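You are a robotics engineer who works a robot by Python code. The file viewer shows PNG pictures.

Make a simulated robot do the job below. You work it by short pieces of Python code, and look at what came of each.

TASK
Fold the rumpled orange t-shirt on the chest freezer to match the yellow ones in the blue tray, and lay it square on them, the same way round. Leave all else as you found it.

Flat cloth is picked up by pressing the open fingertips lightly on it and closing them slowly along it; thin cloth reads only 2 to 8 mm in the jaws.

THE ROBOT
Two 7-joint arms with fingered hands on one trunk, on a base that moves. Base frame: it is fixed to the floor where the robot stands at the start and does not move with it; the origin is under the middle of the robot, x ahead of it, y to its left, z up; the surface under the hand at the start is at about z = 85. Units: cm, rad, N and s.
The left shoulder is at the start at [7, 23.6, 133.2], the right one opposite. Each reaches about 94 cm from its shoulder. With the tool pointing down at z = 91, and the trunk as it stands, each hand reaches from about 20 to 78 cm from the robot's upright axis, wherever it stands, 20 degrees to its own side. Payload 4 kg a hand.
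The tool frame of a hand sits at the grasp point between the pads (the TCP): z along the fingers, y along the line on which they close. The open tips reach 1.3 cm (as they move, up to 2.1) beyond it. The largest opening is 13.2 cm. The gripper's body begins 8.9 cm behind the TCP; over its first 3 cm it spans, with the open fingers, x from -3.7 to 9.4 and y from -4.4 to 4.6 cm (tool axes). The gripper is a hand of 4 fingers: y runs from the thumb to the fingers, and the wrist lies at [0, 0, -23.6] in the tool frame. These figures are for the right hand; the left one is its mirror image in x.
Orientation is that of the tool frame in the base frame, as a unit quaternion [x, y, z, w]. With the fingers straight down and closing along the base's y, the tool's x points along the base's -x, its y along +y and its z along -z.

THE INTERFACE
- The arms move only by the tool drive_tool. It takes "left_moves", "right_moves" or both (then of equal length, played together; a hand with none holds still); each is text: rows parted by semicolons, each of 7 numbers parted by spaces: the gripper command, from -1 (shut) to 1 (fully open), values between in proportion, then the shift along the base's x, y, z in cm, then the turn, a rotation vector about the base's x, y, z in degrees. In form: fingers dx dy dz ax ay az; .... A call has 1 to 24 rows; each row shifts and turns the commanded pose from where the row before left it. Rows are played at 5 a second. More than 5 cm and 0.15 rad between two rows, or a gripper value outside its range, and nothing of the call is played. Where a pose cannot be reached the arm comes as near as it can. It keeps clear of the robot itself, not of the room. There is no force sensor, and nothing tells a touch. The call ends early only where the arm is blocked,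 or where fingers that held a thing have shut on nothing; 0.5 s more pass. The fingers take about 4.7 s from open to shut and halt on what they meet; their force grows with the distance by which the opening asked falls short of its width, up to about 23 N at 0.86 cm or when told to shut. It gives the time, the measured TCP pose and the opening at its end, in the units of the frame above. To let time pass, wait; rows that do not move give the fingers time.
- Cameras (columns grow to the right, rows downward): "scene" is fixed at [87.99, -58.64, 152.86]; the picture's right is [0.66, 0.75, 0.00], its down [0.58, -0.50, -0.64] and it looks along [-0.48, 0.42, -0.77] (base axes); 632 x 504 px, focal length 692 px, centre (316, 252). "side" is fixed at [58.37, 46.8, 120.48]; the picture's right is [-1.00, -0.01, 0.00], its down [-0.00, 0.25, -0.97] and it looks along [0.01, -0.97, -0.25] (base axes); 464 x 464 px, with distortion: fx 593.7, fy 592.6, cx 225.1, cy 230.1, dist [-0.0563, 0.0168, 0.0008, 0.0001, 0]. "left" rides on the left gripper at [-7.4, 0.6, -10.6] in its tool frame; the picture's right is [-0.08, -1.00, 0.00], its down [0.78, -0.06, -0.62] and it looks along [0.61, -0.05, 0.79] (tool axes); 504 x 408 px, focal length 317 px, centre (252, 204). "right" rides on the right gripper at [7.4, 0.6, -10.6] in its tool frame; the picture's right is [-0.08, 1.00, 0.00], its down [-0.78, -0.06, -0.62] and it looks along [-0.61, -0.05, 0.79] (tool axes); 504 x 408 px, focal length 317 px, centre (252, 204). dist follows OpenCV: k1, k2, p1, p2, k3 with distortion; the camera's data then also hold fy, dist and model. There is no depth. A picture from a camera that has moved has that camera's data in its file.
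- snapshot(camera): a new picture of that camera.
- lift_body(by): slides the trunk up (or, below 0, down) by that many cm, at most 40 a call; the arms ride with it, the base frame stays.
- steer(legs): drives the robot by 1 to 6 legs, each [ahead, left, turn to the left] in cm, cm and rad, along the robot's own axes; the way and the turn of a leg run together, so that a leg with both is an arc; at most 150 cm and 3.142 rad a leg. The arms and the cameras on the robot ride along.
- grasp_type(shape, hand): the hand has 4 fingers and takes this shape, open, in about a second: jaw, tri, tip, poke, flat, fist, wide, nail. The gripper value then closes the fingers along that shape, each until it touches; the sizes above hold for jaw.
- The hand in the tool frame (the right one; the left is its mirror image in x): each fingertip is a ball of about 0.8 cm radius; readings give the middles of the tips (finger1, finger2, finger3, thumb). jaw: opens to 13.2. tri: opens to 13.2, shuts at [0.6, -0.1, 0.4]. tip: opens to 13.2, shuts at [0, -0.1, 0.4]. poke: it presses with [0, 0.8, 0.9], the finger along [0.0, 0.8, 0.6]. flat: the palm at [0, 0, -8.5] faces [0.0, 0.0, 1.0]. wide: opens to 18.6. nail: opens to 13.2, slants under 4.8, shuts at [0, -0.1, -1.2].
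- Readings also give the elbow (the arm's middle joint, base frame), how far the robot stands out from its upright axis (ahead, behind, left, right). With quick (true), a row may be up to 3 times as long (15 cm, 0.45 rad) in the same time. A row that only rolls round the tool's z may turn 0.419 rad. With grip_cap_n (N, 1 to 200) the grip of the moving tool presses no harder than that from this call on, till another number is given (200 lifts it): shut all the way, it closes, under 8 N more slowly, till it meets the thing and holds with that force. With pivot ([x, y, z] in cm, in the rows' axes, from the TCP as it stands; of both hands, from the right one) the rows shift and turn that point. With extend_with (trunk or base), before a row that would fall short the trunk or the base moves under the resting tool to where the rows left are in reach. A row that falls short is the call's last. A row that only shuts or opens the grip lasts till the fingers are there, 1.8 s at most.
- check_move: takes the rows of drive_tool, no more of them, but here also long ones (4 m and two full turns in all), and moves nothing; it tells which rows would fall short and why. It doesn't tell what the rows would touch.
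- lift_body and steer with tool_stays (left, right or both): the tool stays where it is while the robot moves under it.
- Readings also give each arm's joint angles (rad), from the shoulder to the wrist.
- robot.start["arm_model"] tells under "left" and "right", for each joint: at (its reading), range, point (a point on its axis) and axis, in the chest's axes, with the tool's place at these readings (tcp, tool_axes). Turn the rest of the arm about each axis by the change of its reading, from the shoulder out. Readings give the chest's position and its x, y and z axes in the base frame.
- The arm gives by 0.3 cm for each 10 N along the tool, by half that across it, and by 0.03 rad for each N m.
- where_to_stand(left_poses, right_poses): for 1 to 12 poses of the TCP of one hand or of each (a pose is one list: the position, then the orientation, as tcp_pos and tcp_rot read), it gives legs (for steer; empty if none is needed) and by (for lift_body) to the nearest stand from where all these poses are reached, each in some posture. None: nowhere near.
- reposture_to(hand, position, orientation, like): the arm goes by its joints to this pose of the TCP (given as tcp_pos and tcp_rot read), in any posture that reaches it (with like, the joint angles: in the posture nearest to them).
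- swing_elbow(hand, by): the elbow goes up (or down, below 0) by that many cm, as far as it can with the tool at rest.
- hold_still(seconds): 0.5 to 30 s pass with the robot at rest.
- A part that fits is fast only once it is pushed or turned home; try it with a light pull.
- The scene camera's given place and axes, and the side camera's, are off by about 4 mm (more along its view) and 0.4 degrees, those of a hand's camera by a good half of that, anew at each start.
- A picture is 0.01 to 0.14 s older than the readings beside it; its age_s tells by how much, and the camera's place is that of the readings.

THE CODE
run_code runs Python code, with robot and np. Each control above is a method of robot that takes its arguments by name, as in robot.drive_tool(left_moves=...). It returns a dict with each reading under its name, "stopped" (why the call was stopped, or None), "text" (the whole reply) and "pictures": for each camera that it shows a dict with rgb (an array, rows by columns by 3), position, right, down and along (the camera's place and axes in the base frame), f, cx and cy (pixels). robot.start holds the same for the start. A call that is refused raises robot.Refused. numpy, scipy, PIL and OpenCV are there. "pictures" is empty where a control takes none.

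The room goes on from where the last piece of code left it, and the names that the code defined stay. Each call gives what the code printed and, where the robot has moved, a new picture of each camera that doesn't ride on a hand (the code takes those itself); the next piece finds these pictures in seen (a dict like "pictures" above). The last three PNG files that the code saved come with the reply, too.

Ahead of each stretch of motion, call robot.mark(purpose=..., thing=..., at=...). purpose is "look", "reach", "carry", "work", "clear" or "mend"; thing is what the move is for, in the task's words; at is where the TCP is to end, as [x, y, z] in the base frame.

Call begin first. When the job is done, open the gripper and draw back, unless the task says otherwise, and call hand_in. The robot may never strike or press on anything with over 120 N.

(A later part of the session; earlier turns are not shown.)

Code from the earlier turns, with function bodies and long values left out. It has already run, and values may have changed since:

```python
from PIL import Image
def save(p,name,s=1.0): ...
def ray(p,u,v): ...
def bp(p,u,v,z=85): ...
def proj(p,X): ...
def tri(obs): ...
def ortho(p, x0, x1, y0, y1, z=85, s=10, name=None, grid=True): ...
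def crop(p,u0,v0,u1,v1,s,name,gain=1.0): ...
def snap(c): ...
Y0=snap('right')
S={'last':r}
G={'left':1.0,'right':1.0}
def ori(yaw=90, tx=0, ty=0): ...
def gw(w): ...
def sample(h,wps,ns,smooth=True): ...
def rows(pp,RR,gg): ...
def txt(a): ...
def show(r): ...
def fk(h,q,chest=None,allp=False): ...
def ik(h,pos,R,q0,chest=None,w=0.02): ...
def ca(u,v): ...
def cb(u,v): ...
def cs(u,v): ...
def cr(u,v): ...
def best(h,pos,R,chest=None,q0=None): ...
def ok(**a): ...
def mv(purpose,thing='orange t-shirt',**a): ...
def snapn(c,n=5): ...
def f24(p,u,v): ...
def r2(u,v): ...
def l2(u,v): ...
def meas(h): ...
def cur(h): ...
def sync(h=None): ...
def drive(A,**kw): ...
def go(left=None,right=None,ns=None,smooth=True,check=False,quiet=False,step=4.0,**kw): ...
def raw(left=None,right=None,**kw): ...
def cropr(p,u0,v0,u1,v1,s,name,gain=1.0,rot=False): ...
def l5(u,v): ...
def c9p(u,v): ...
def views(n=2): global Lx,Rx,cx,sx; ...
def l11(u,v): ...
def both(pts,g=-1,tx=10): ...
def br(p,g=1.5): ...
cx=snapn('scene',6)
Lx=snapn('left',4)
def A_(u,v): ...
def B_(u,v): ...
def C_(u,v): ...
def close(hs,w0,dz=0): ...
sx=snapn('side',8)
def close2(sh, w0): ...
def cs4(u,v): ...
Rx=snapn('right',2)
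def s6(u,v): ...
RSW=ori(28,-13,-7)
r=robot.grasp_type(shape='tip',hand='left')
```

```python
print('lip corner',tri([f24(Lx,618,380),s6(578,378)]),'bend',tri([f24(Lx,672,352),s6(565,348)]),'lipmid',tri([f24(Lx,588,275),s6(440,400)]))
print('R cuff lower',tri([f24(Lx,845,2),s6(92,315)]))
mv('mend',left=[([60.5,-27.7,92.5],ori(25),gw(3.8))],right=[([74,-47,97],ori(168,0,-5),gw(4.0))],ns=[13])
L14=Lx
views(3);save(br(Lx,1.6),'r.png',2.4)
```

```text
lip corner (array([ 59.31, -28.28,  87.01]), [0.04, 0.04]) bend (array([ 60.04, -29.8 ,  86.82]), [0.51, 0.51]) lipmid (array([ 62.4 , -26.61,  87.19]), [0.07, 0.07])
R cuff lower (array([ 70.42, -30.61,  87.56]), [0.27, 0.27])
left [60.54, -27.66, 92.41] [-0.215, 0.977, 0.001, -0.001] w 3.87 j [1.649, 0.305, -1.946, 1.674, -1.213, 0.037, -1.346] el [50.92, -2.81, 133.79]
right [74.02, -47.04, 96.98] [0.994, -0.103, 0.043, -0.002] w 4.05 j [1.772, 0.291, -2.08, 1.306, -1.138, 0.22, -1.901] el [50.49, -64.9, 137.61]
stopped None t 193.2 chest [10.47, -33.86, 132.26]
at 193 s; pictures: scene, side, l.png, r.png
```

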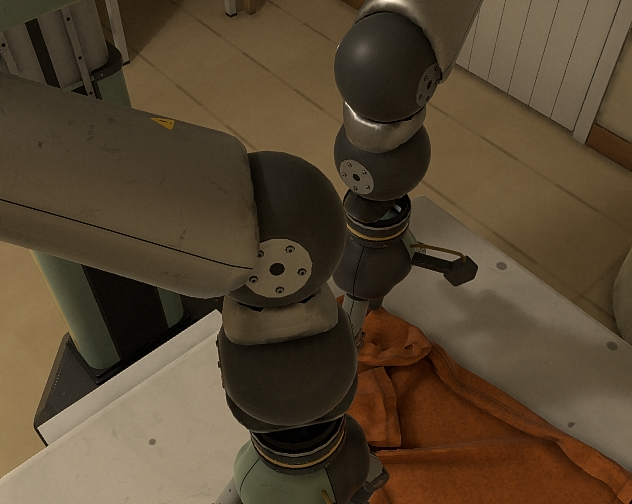

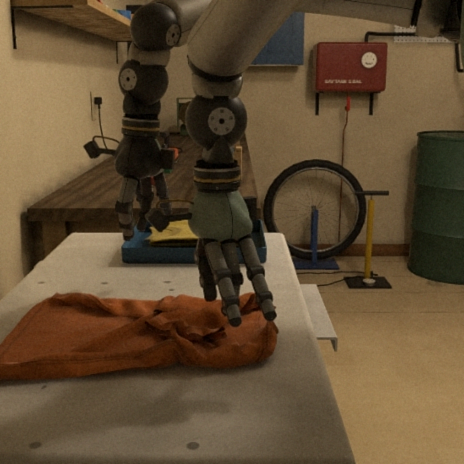

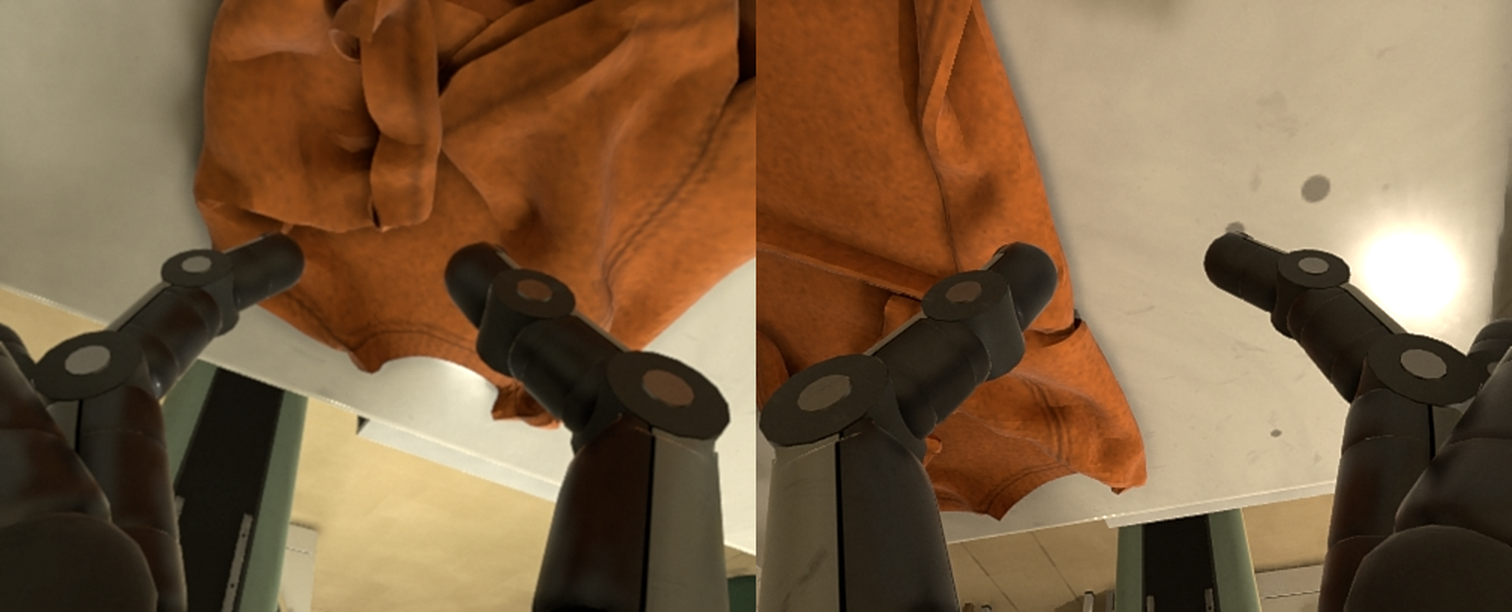

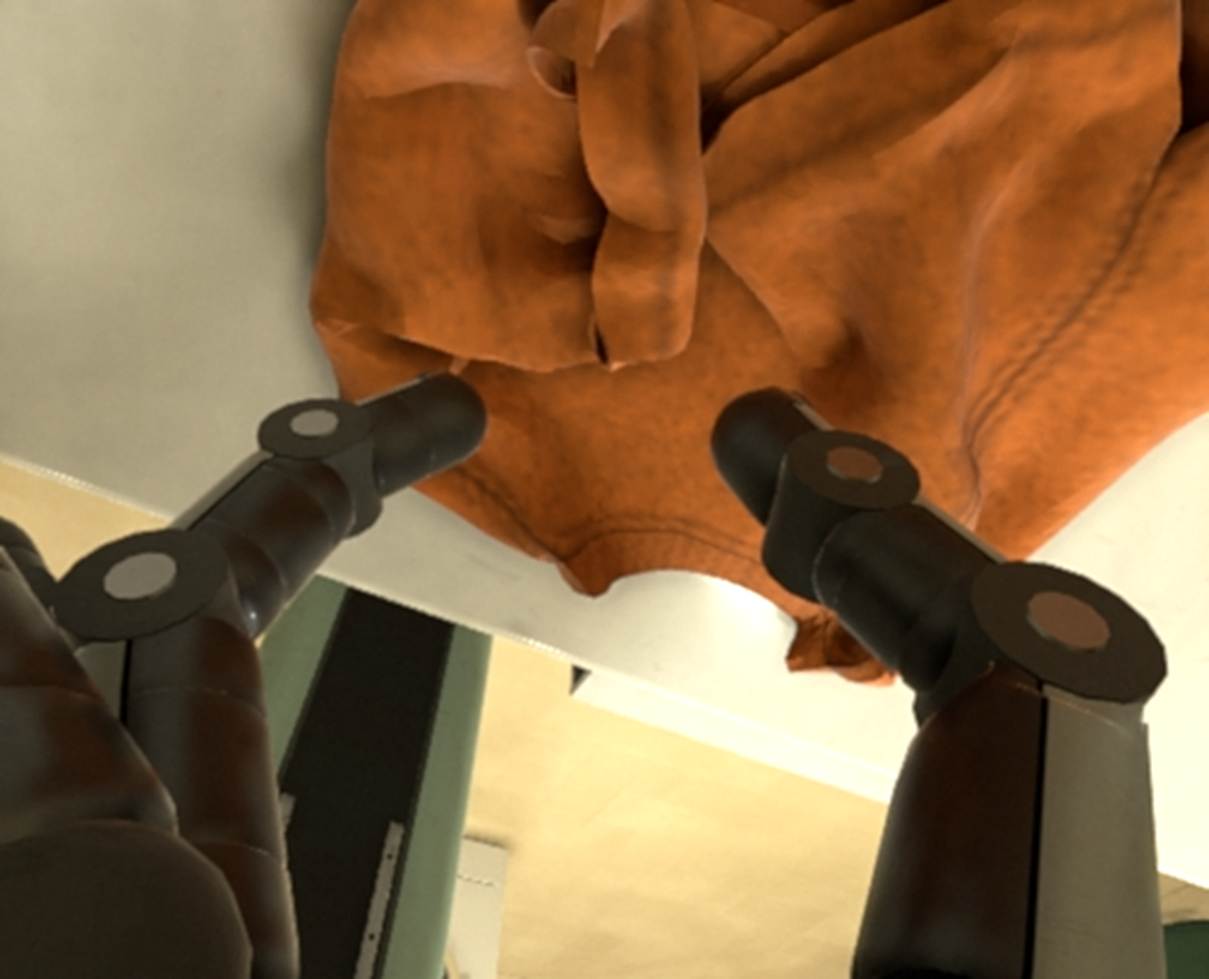

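```python
views(4)
print(cur('left'),cur('right'),G)
save(sx,'s.png',2)
ortho(sx,45,97,-65,-5,z=86,s=16,name='o.png')
```

```text
(array([ 60.5, -27.7,  92.5]), Rotation.from_matrix(array([[-0.91, -0.42,  0.  ],
                            [-0.42,  0.91, -0.  ],
                            [ 0.  , -0.  , -1.  ]]))) (array([ 74., -47.,  97.]), Rotation.from_matrix(array([[ 0.97, -0.21,  0.09],
                            [-0.21, -0.98,  0.  ],
                            [ 0.09, -0.02, -1.  ]]))) {'left': -0.4242424242424242, 'right': -0.3939393939393939}
at 193 s; pictures: l.png, s.png, o.png
```

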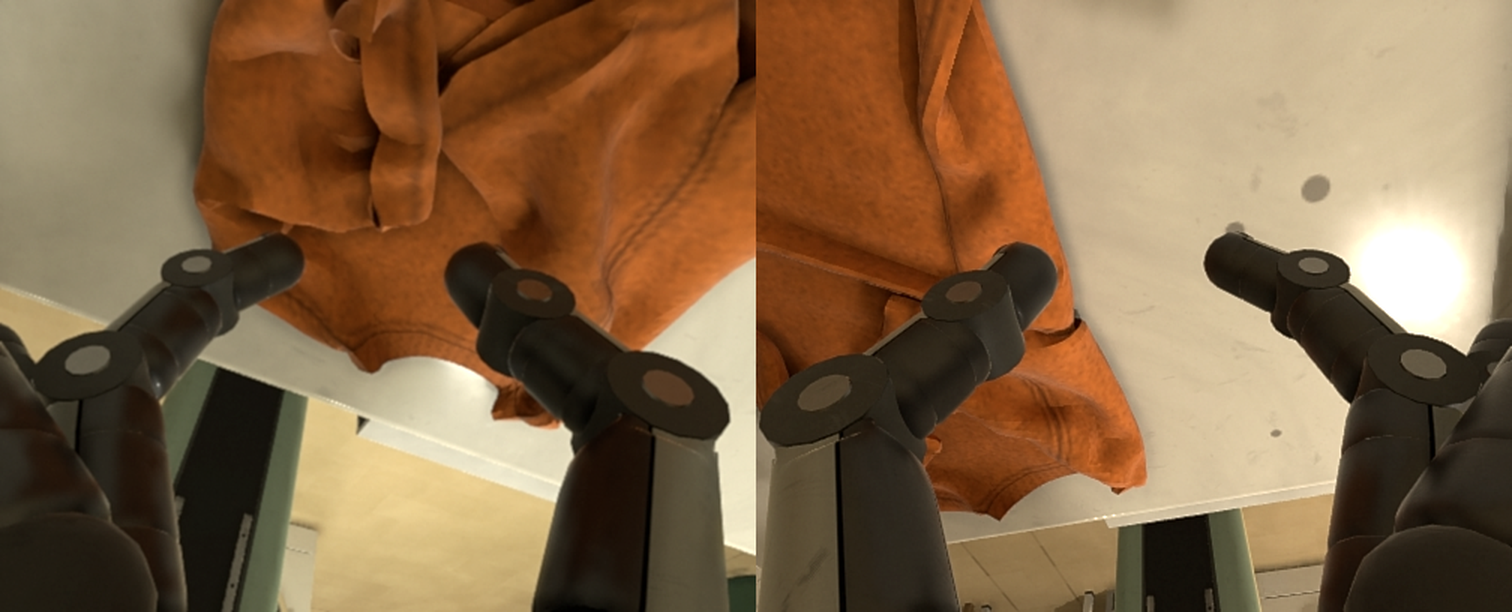

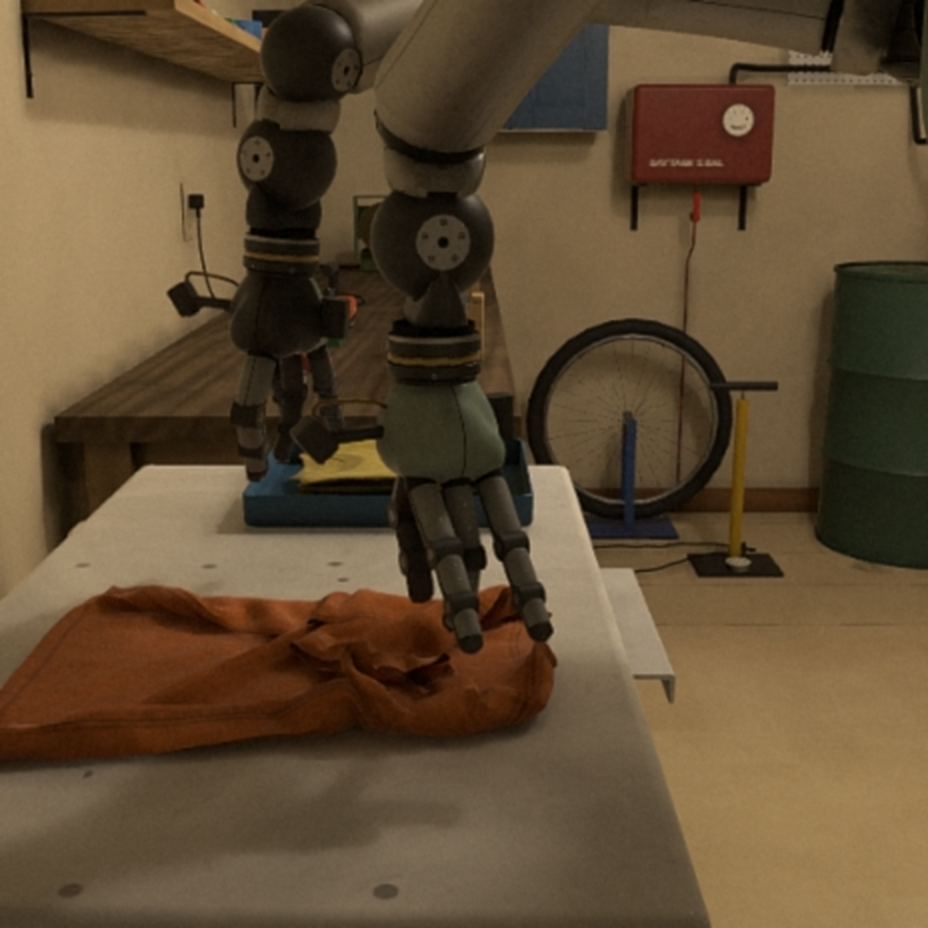

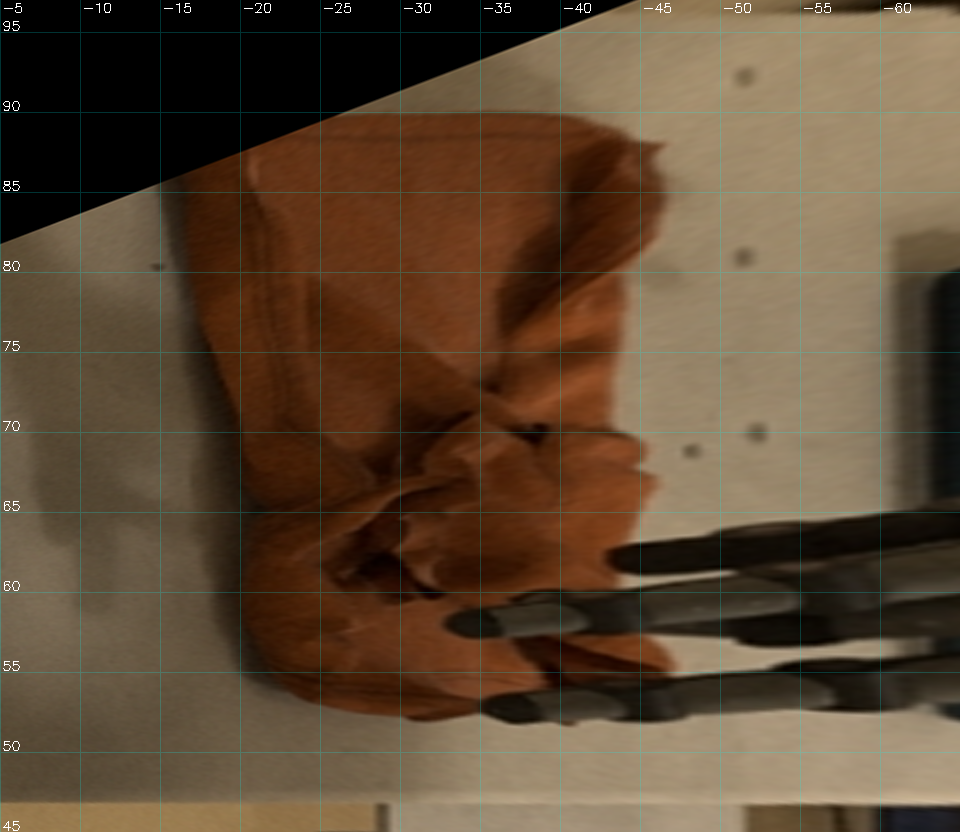

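```python
save(cx,'c.png',2)
Image.fromarray(np.clip(Lx['rgb']*1.4,0,255).astype(np.uint8)).resize((1210,979),Image.LANCZOS).save('l.png')
print(type(Y0))
try:
    Image.fromarray(np.clip(Y0['rgb']*1.2,0,255).astype(np.uint8)).resize((1210,979),Image.LANCZOS).save('y.png')
except Exception as e: print(e)
print(S['last']['text'])
```

```text
<class 'dict'>
time_s: 193.2
left_tcp_pos: [60.54, -27.66, 92.41]
left_tcp_rot: [-0.215, 0.977, 0.001, -0.001]
left_gripper_width: 3.87
left_shape: tip
left_fingertips: [[-2.34, 10.31, -1.31], [0.04, 2.53, 0.55], [2.25, 10.16, -1.08], [0.02, -2.82, 0.3]]
left_joint angles: [1.649, 0.305, -1.946, 1.674, -1.213, 0.037, -1.346]
left_elbow: [50.92, -2.81, 133.79]
right_tcp_pos: [74.02, -47.04, 96.98]
right_tcp_rot: [0.994, -0.103, 0.043, -0.002]
right_gripper_width: 4.05
right_shape: tip
right_fingertips: [[2.34, 10.32, -1.22], [-0.03, 2.75, 0.53], [-2.25, 10.02, -0.85], [0.01, -2.99, 0.33]]
right_joint angles: [1.772, 0.291, -2.08, 1.306, -1.138, 0.22, -1.901]
right_elbow: [50.49, -64.9, 137.61]
left joints allow a turn about the tool's z of: [1.92, -4.363]
right joints allow a turn about the tool's z of: [5.061, -1.396]
trunk travel left (down, up): [-80.2, 13.8]
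robot x, y, heading: [10.01, -33.85, -0.005]
stands out: [73.0, 29.0, 38.0, 39.0]
chest position: [10.47, -33.86, 132.26]
chest axes: [[1.0, -0.002, -0.0044], [0.002, 1.0, 0.0001], [0.0044, -0.0001, 1.0]]
at 193 s; pictures: c.png, l.png, y.png
```

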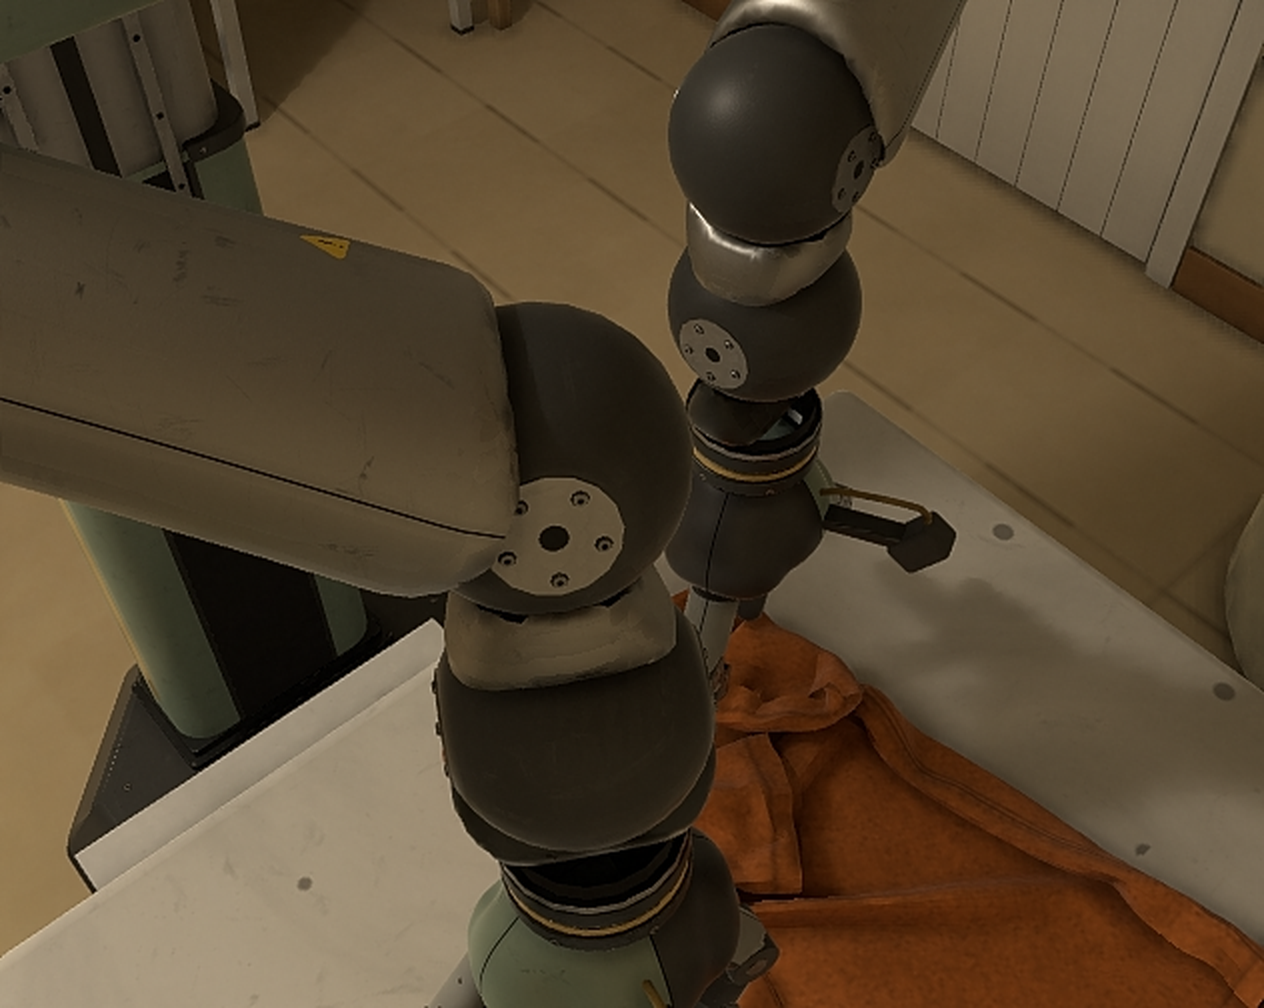

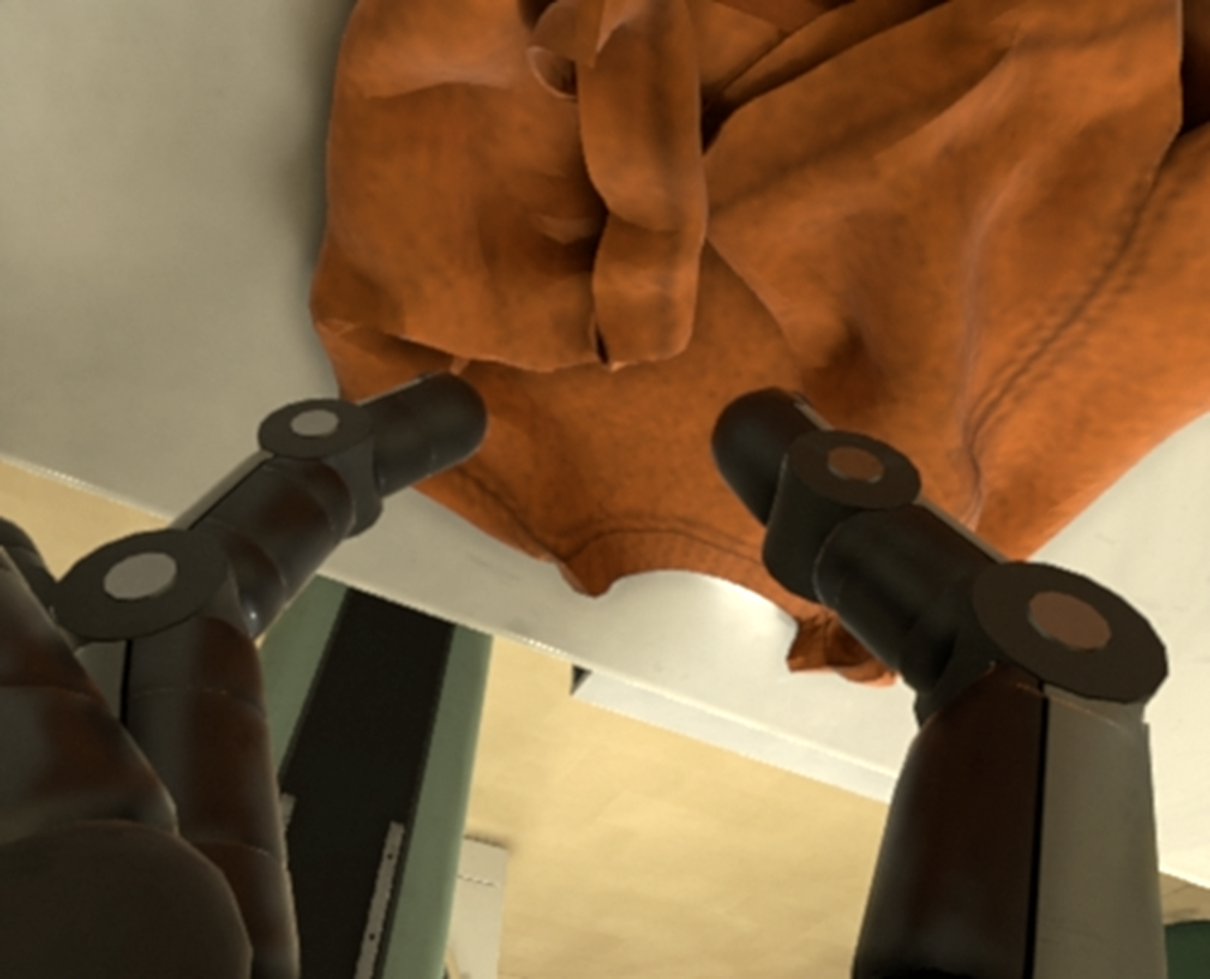

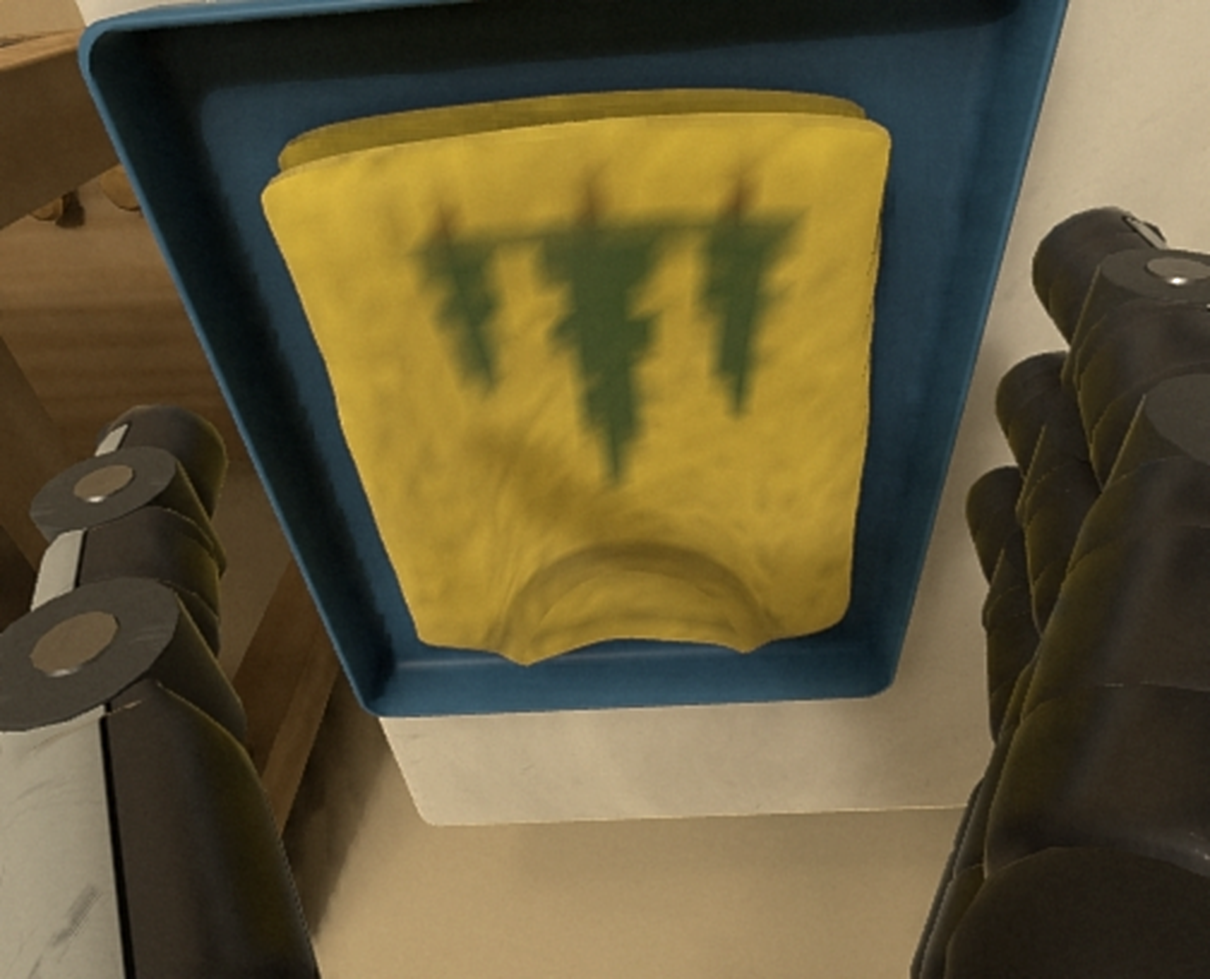

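```python
a=ortho(br(Rx,1.4),46,92,-55,-12,z=85.8,s=18);b=ortho(br(Lx,1.4),46,92,-55,-12,z=86.3,s=18)
Image.fromarray(np.hstack([b,a])).save('o.png')
ortho(br(cx,1.5),46,96,-55,-10,z=85.8,s=18,name='o2.png')
```

```text
at 193 s; pictures: o.png, o2.png
```

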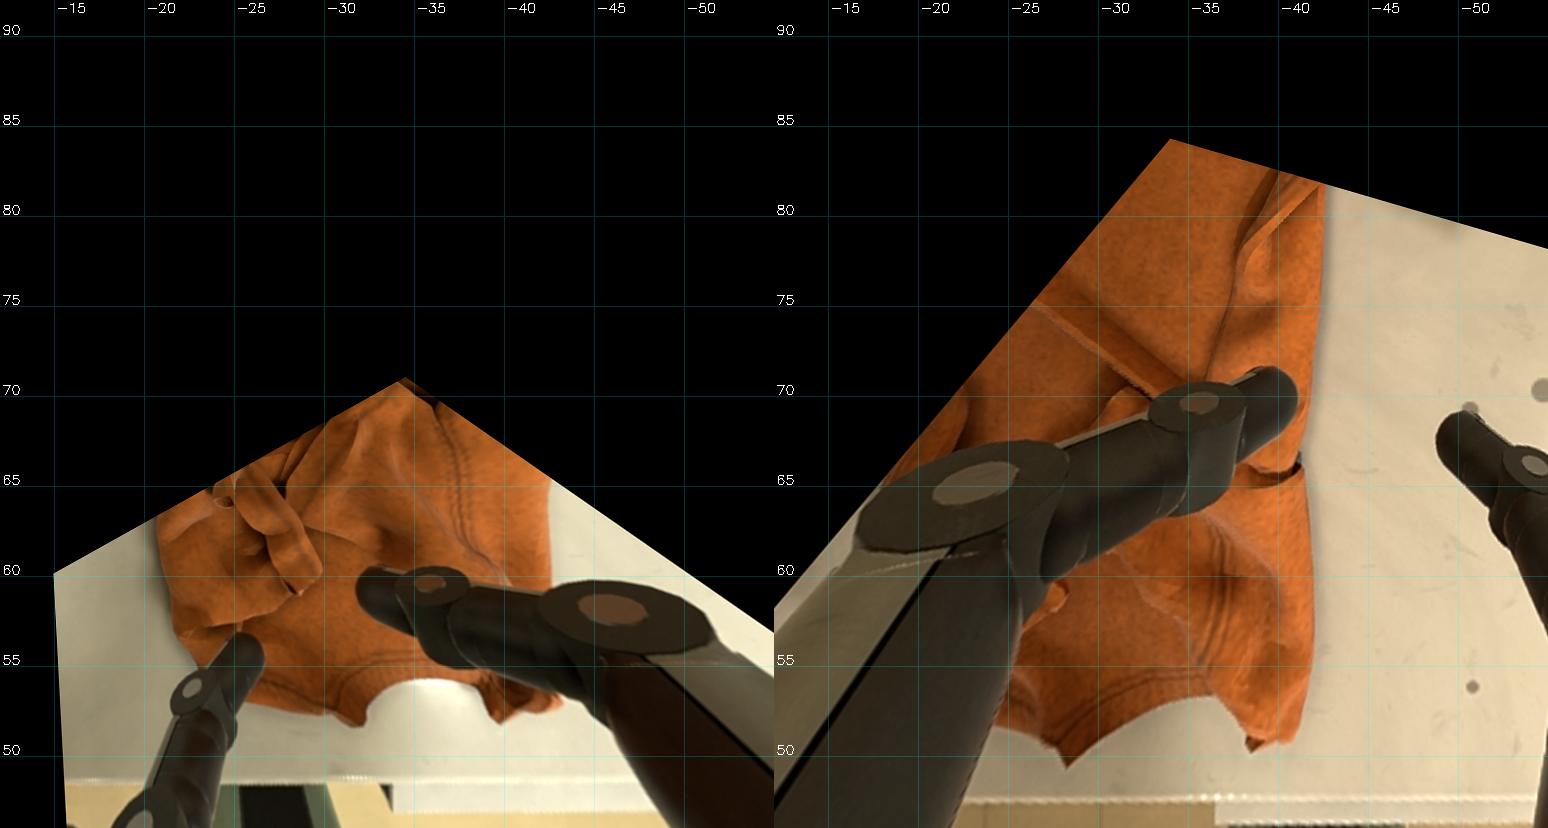

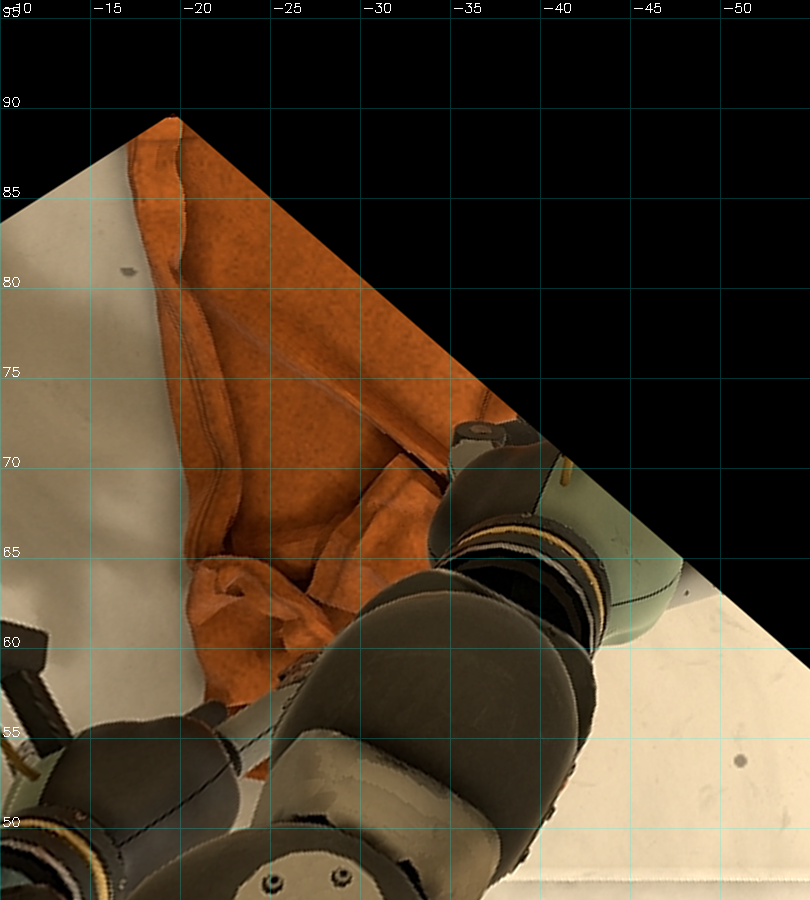

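```python
r=mv('reach',left=[((60.4,-28.4,87.3),ori(25),gw(3.9))],right=[((83,-46,96),ori(178,0,-18),gw(4.2))],ns=[6])
views(3)
```

```text
left [60.38, -28.4, 87.1] [-0.215, 0.977, 0.001, -0.001] w 3.96 j [1.555, 0.26, -1.991, 1.59, -1.148, -0.026, -1.379] el [51.2, -4.31, 130.4]
right [83.06, -45.98, 95.96] [0.988, -0.017, 0.156, -0.002] w 4.3 j [1.726, 0.194, -2.159, 1.101, -0.944, 0.117, -2.115] el [51.3, -61.61, 135.9]
stopped None t 194.9 chest [10.5, -33.86, 132.26]
at 195 s; pictures: scene, side, l.png
```

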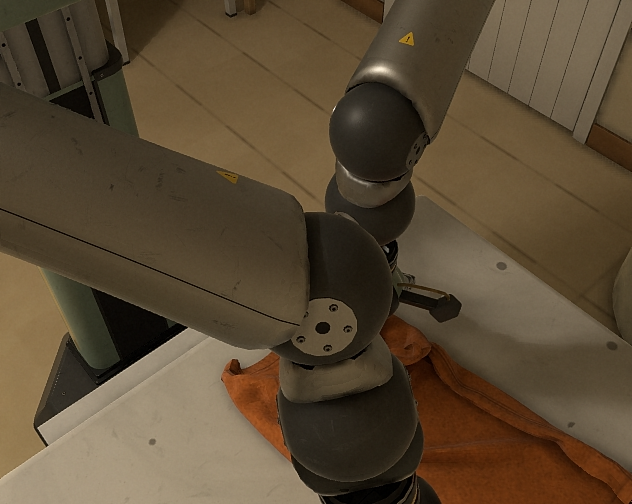

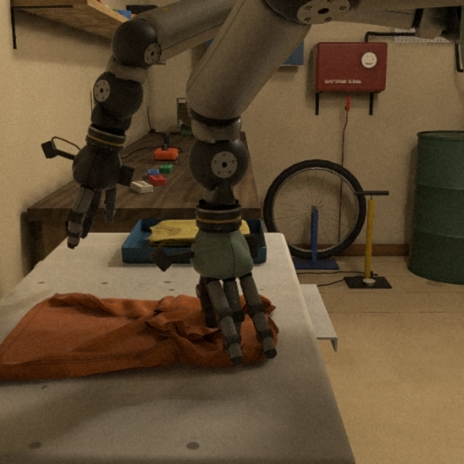

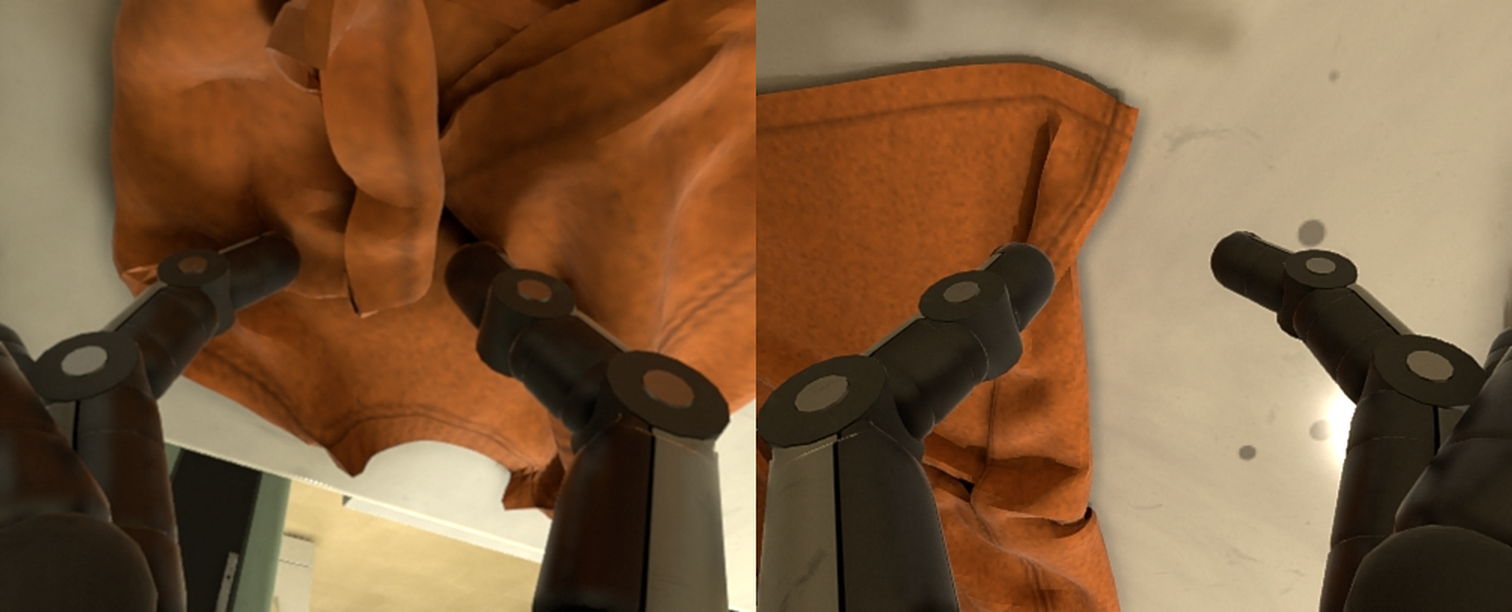

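```python
Rh1=Rx
robot.mark(purpose='reach',thing='orange t-shirt',at=[60.4,-28.4,87.4])
r=raw(left=[[gw(3.0),0,0,0.1,0,0,0],[gw(2.2),0,0,0.1,0,0,0],[gw(1.4),0,0,0,0,0,0],[-1,0,0,0,0,0,0],[-1,0,0,0,0,0,0]])
r=mv('work',left=[((61,-29.6,91.5),ori(18),-1)],ns=[4])
views(3);save(sx,'s.png',2)
```

```text
left [60.37, -28.37, 87.31] [-0.215, 0.977, 0.001, -0.001] w 1.43 j [1.559, 0.262, -1.988, 1.593, -1.15, -0.024, -1.377] el [51.2, -4.21, 130.59]
right [83.06, -45.99, 96.01] [0.988, -0.017, 0.156, -0.002] w 4.3 j [1.728, 0.195, -2.159, 1.103, -0.944, 0.117, -2.114] el [51.3, -61.7, 135.9]
stopped None t 196.4 chest [10.48, -33.86, 132.26]
left [60.9, -29.61, 91.33] [-0.152, 0.988, 0.001, -0.001] w 1.22 j [1.632, 0.243, -1.96, 1.613, -1.196, 0.042, -1.466] el [51.41, -4.9, 133.2]
right [83.05, -46.01, 96.01] [0.988, -0.017, 0.156, -0.002] w 4.3 j [1.728, 0.195, -2.159, 1.103, -0.944, 0.117, -2.114] el [51.3, -61.7, 135.9]
stopped None t 197.7 chest [10.47, -33.89, 132.26]
at 198 s; pictures: scene, side, l.png, s.png
```

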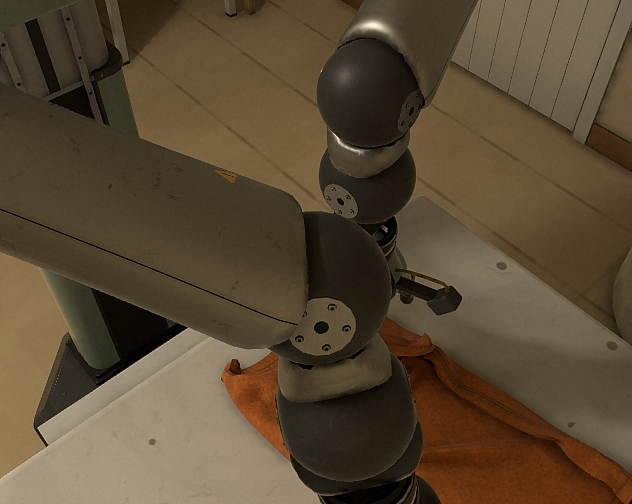

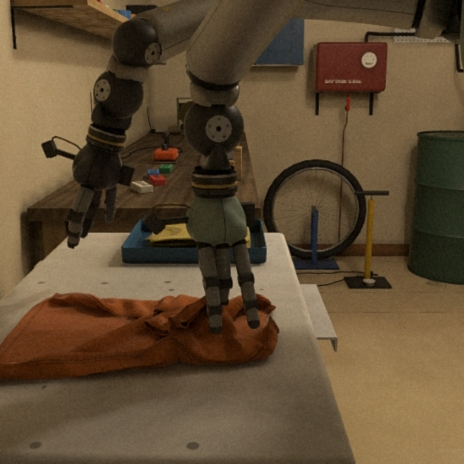

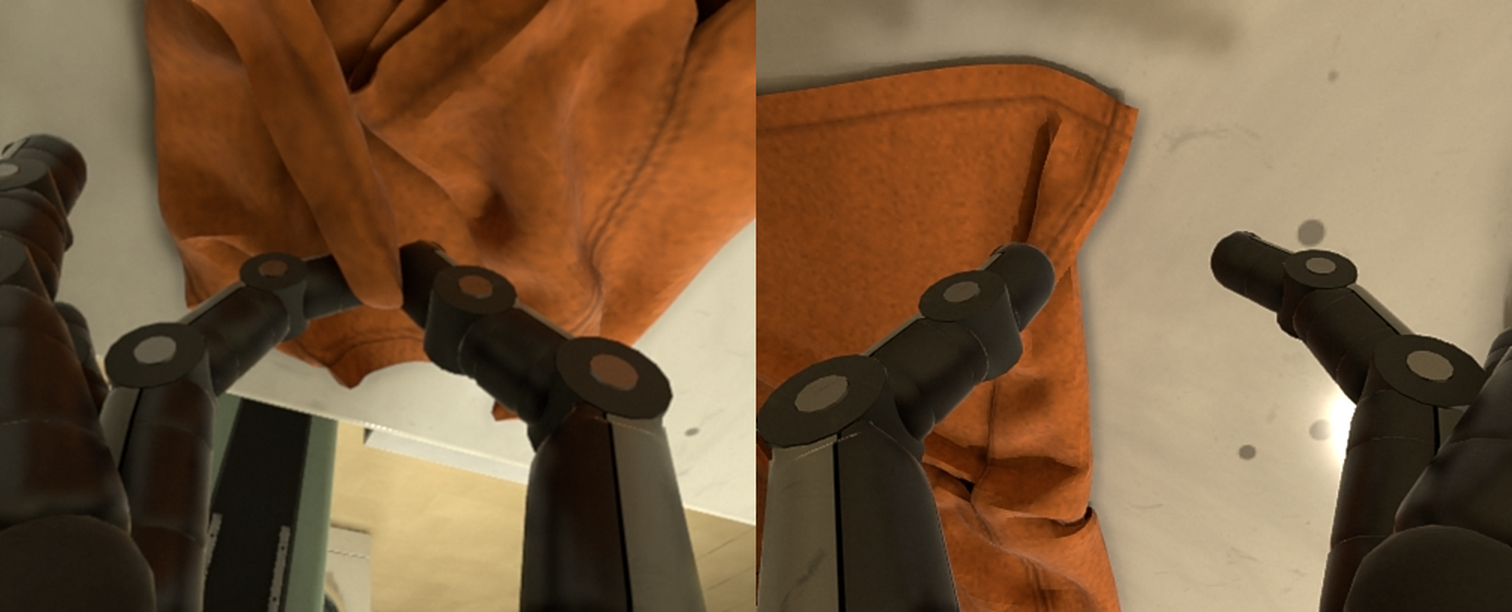

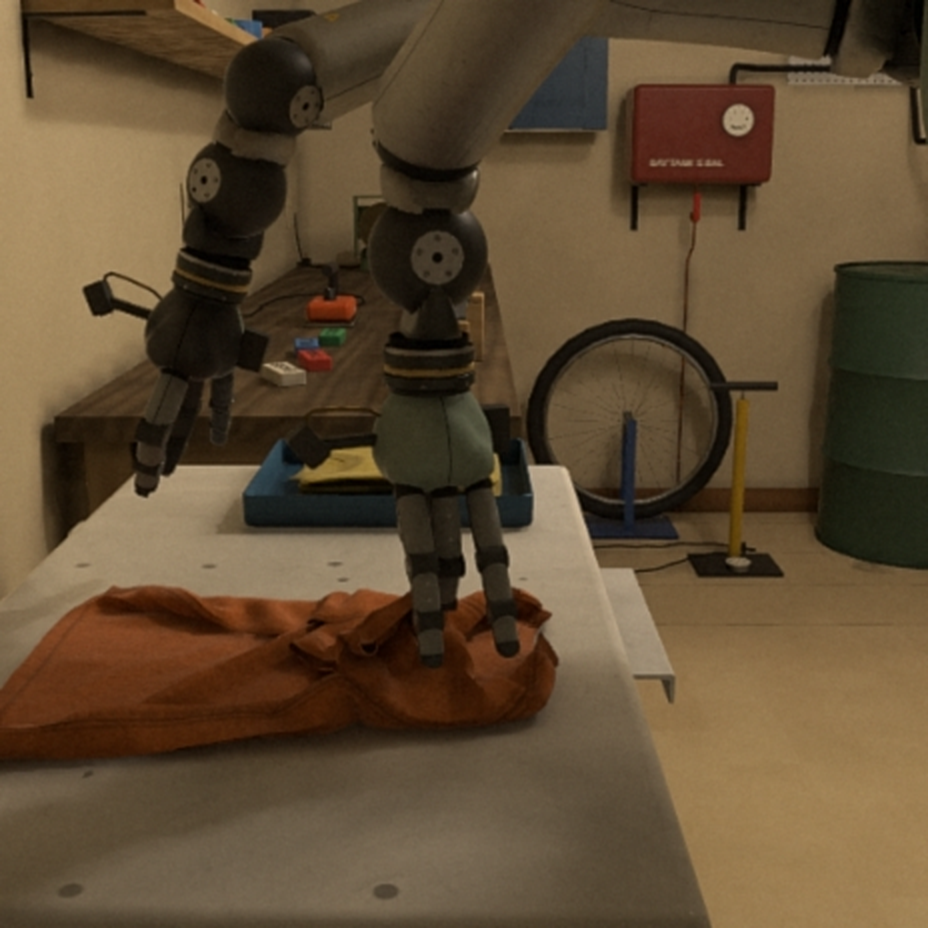

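```python
r=mv('work',left=[((61.6,-32,93.3),ori(12),-1),((62.3,-35.2,91.3),ori(8),-1)],ns=[4,4])
views(3);save(sx,'s.png',2)
a=ortho(br(Rx,1.4),46,92,-55,-12,z=85.8,s=18);b=ortho(br(Lx,1.4),46,92,-55,-12,z=86.3,s=18)
Image.fromarray(np.hstack([b,a])).save('o.png')
```

```text
left [62.27, -35.27, 91.14] [-0.067, 0.998, 0.001, 0.0] w 1.22 j [1.641, 0.068, -1.99, 1.443, -1.168, 0.115, -1.621] el [51.8, -10.92, 133.4]
right [83.06, -46.02, 96.01] [0.988, -0.017, 0.156, -0.002] w 4.3 j [1.728, 0.195, -2.157, 1.105, -0.944, 0.117, -2.114] el [51.3, -61.7, 135.9]
stopped None t 199.9 chest [10.5, -33.91, 132.23]
at 200 s; pictures: scene, side, l.png, s.png, o.png
```

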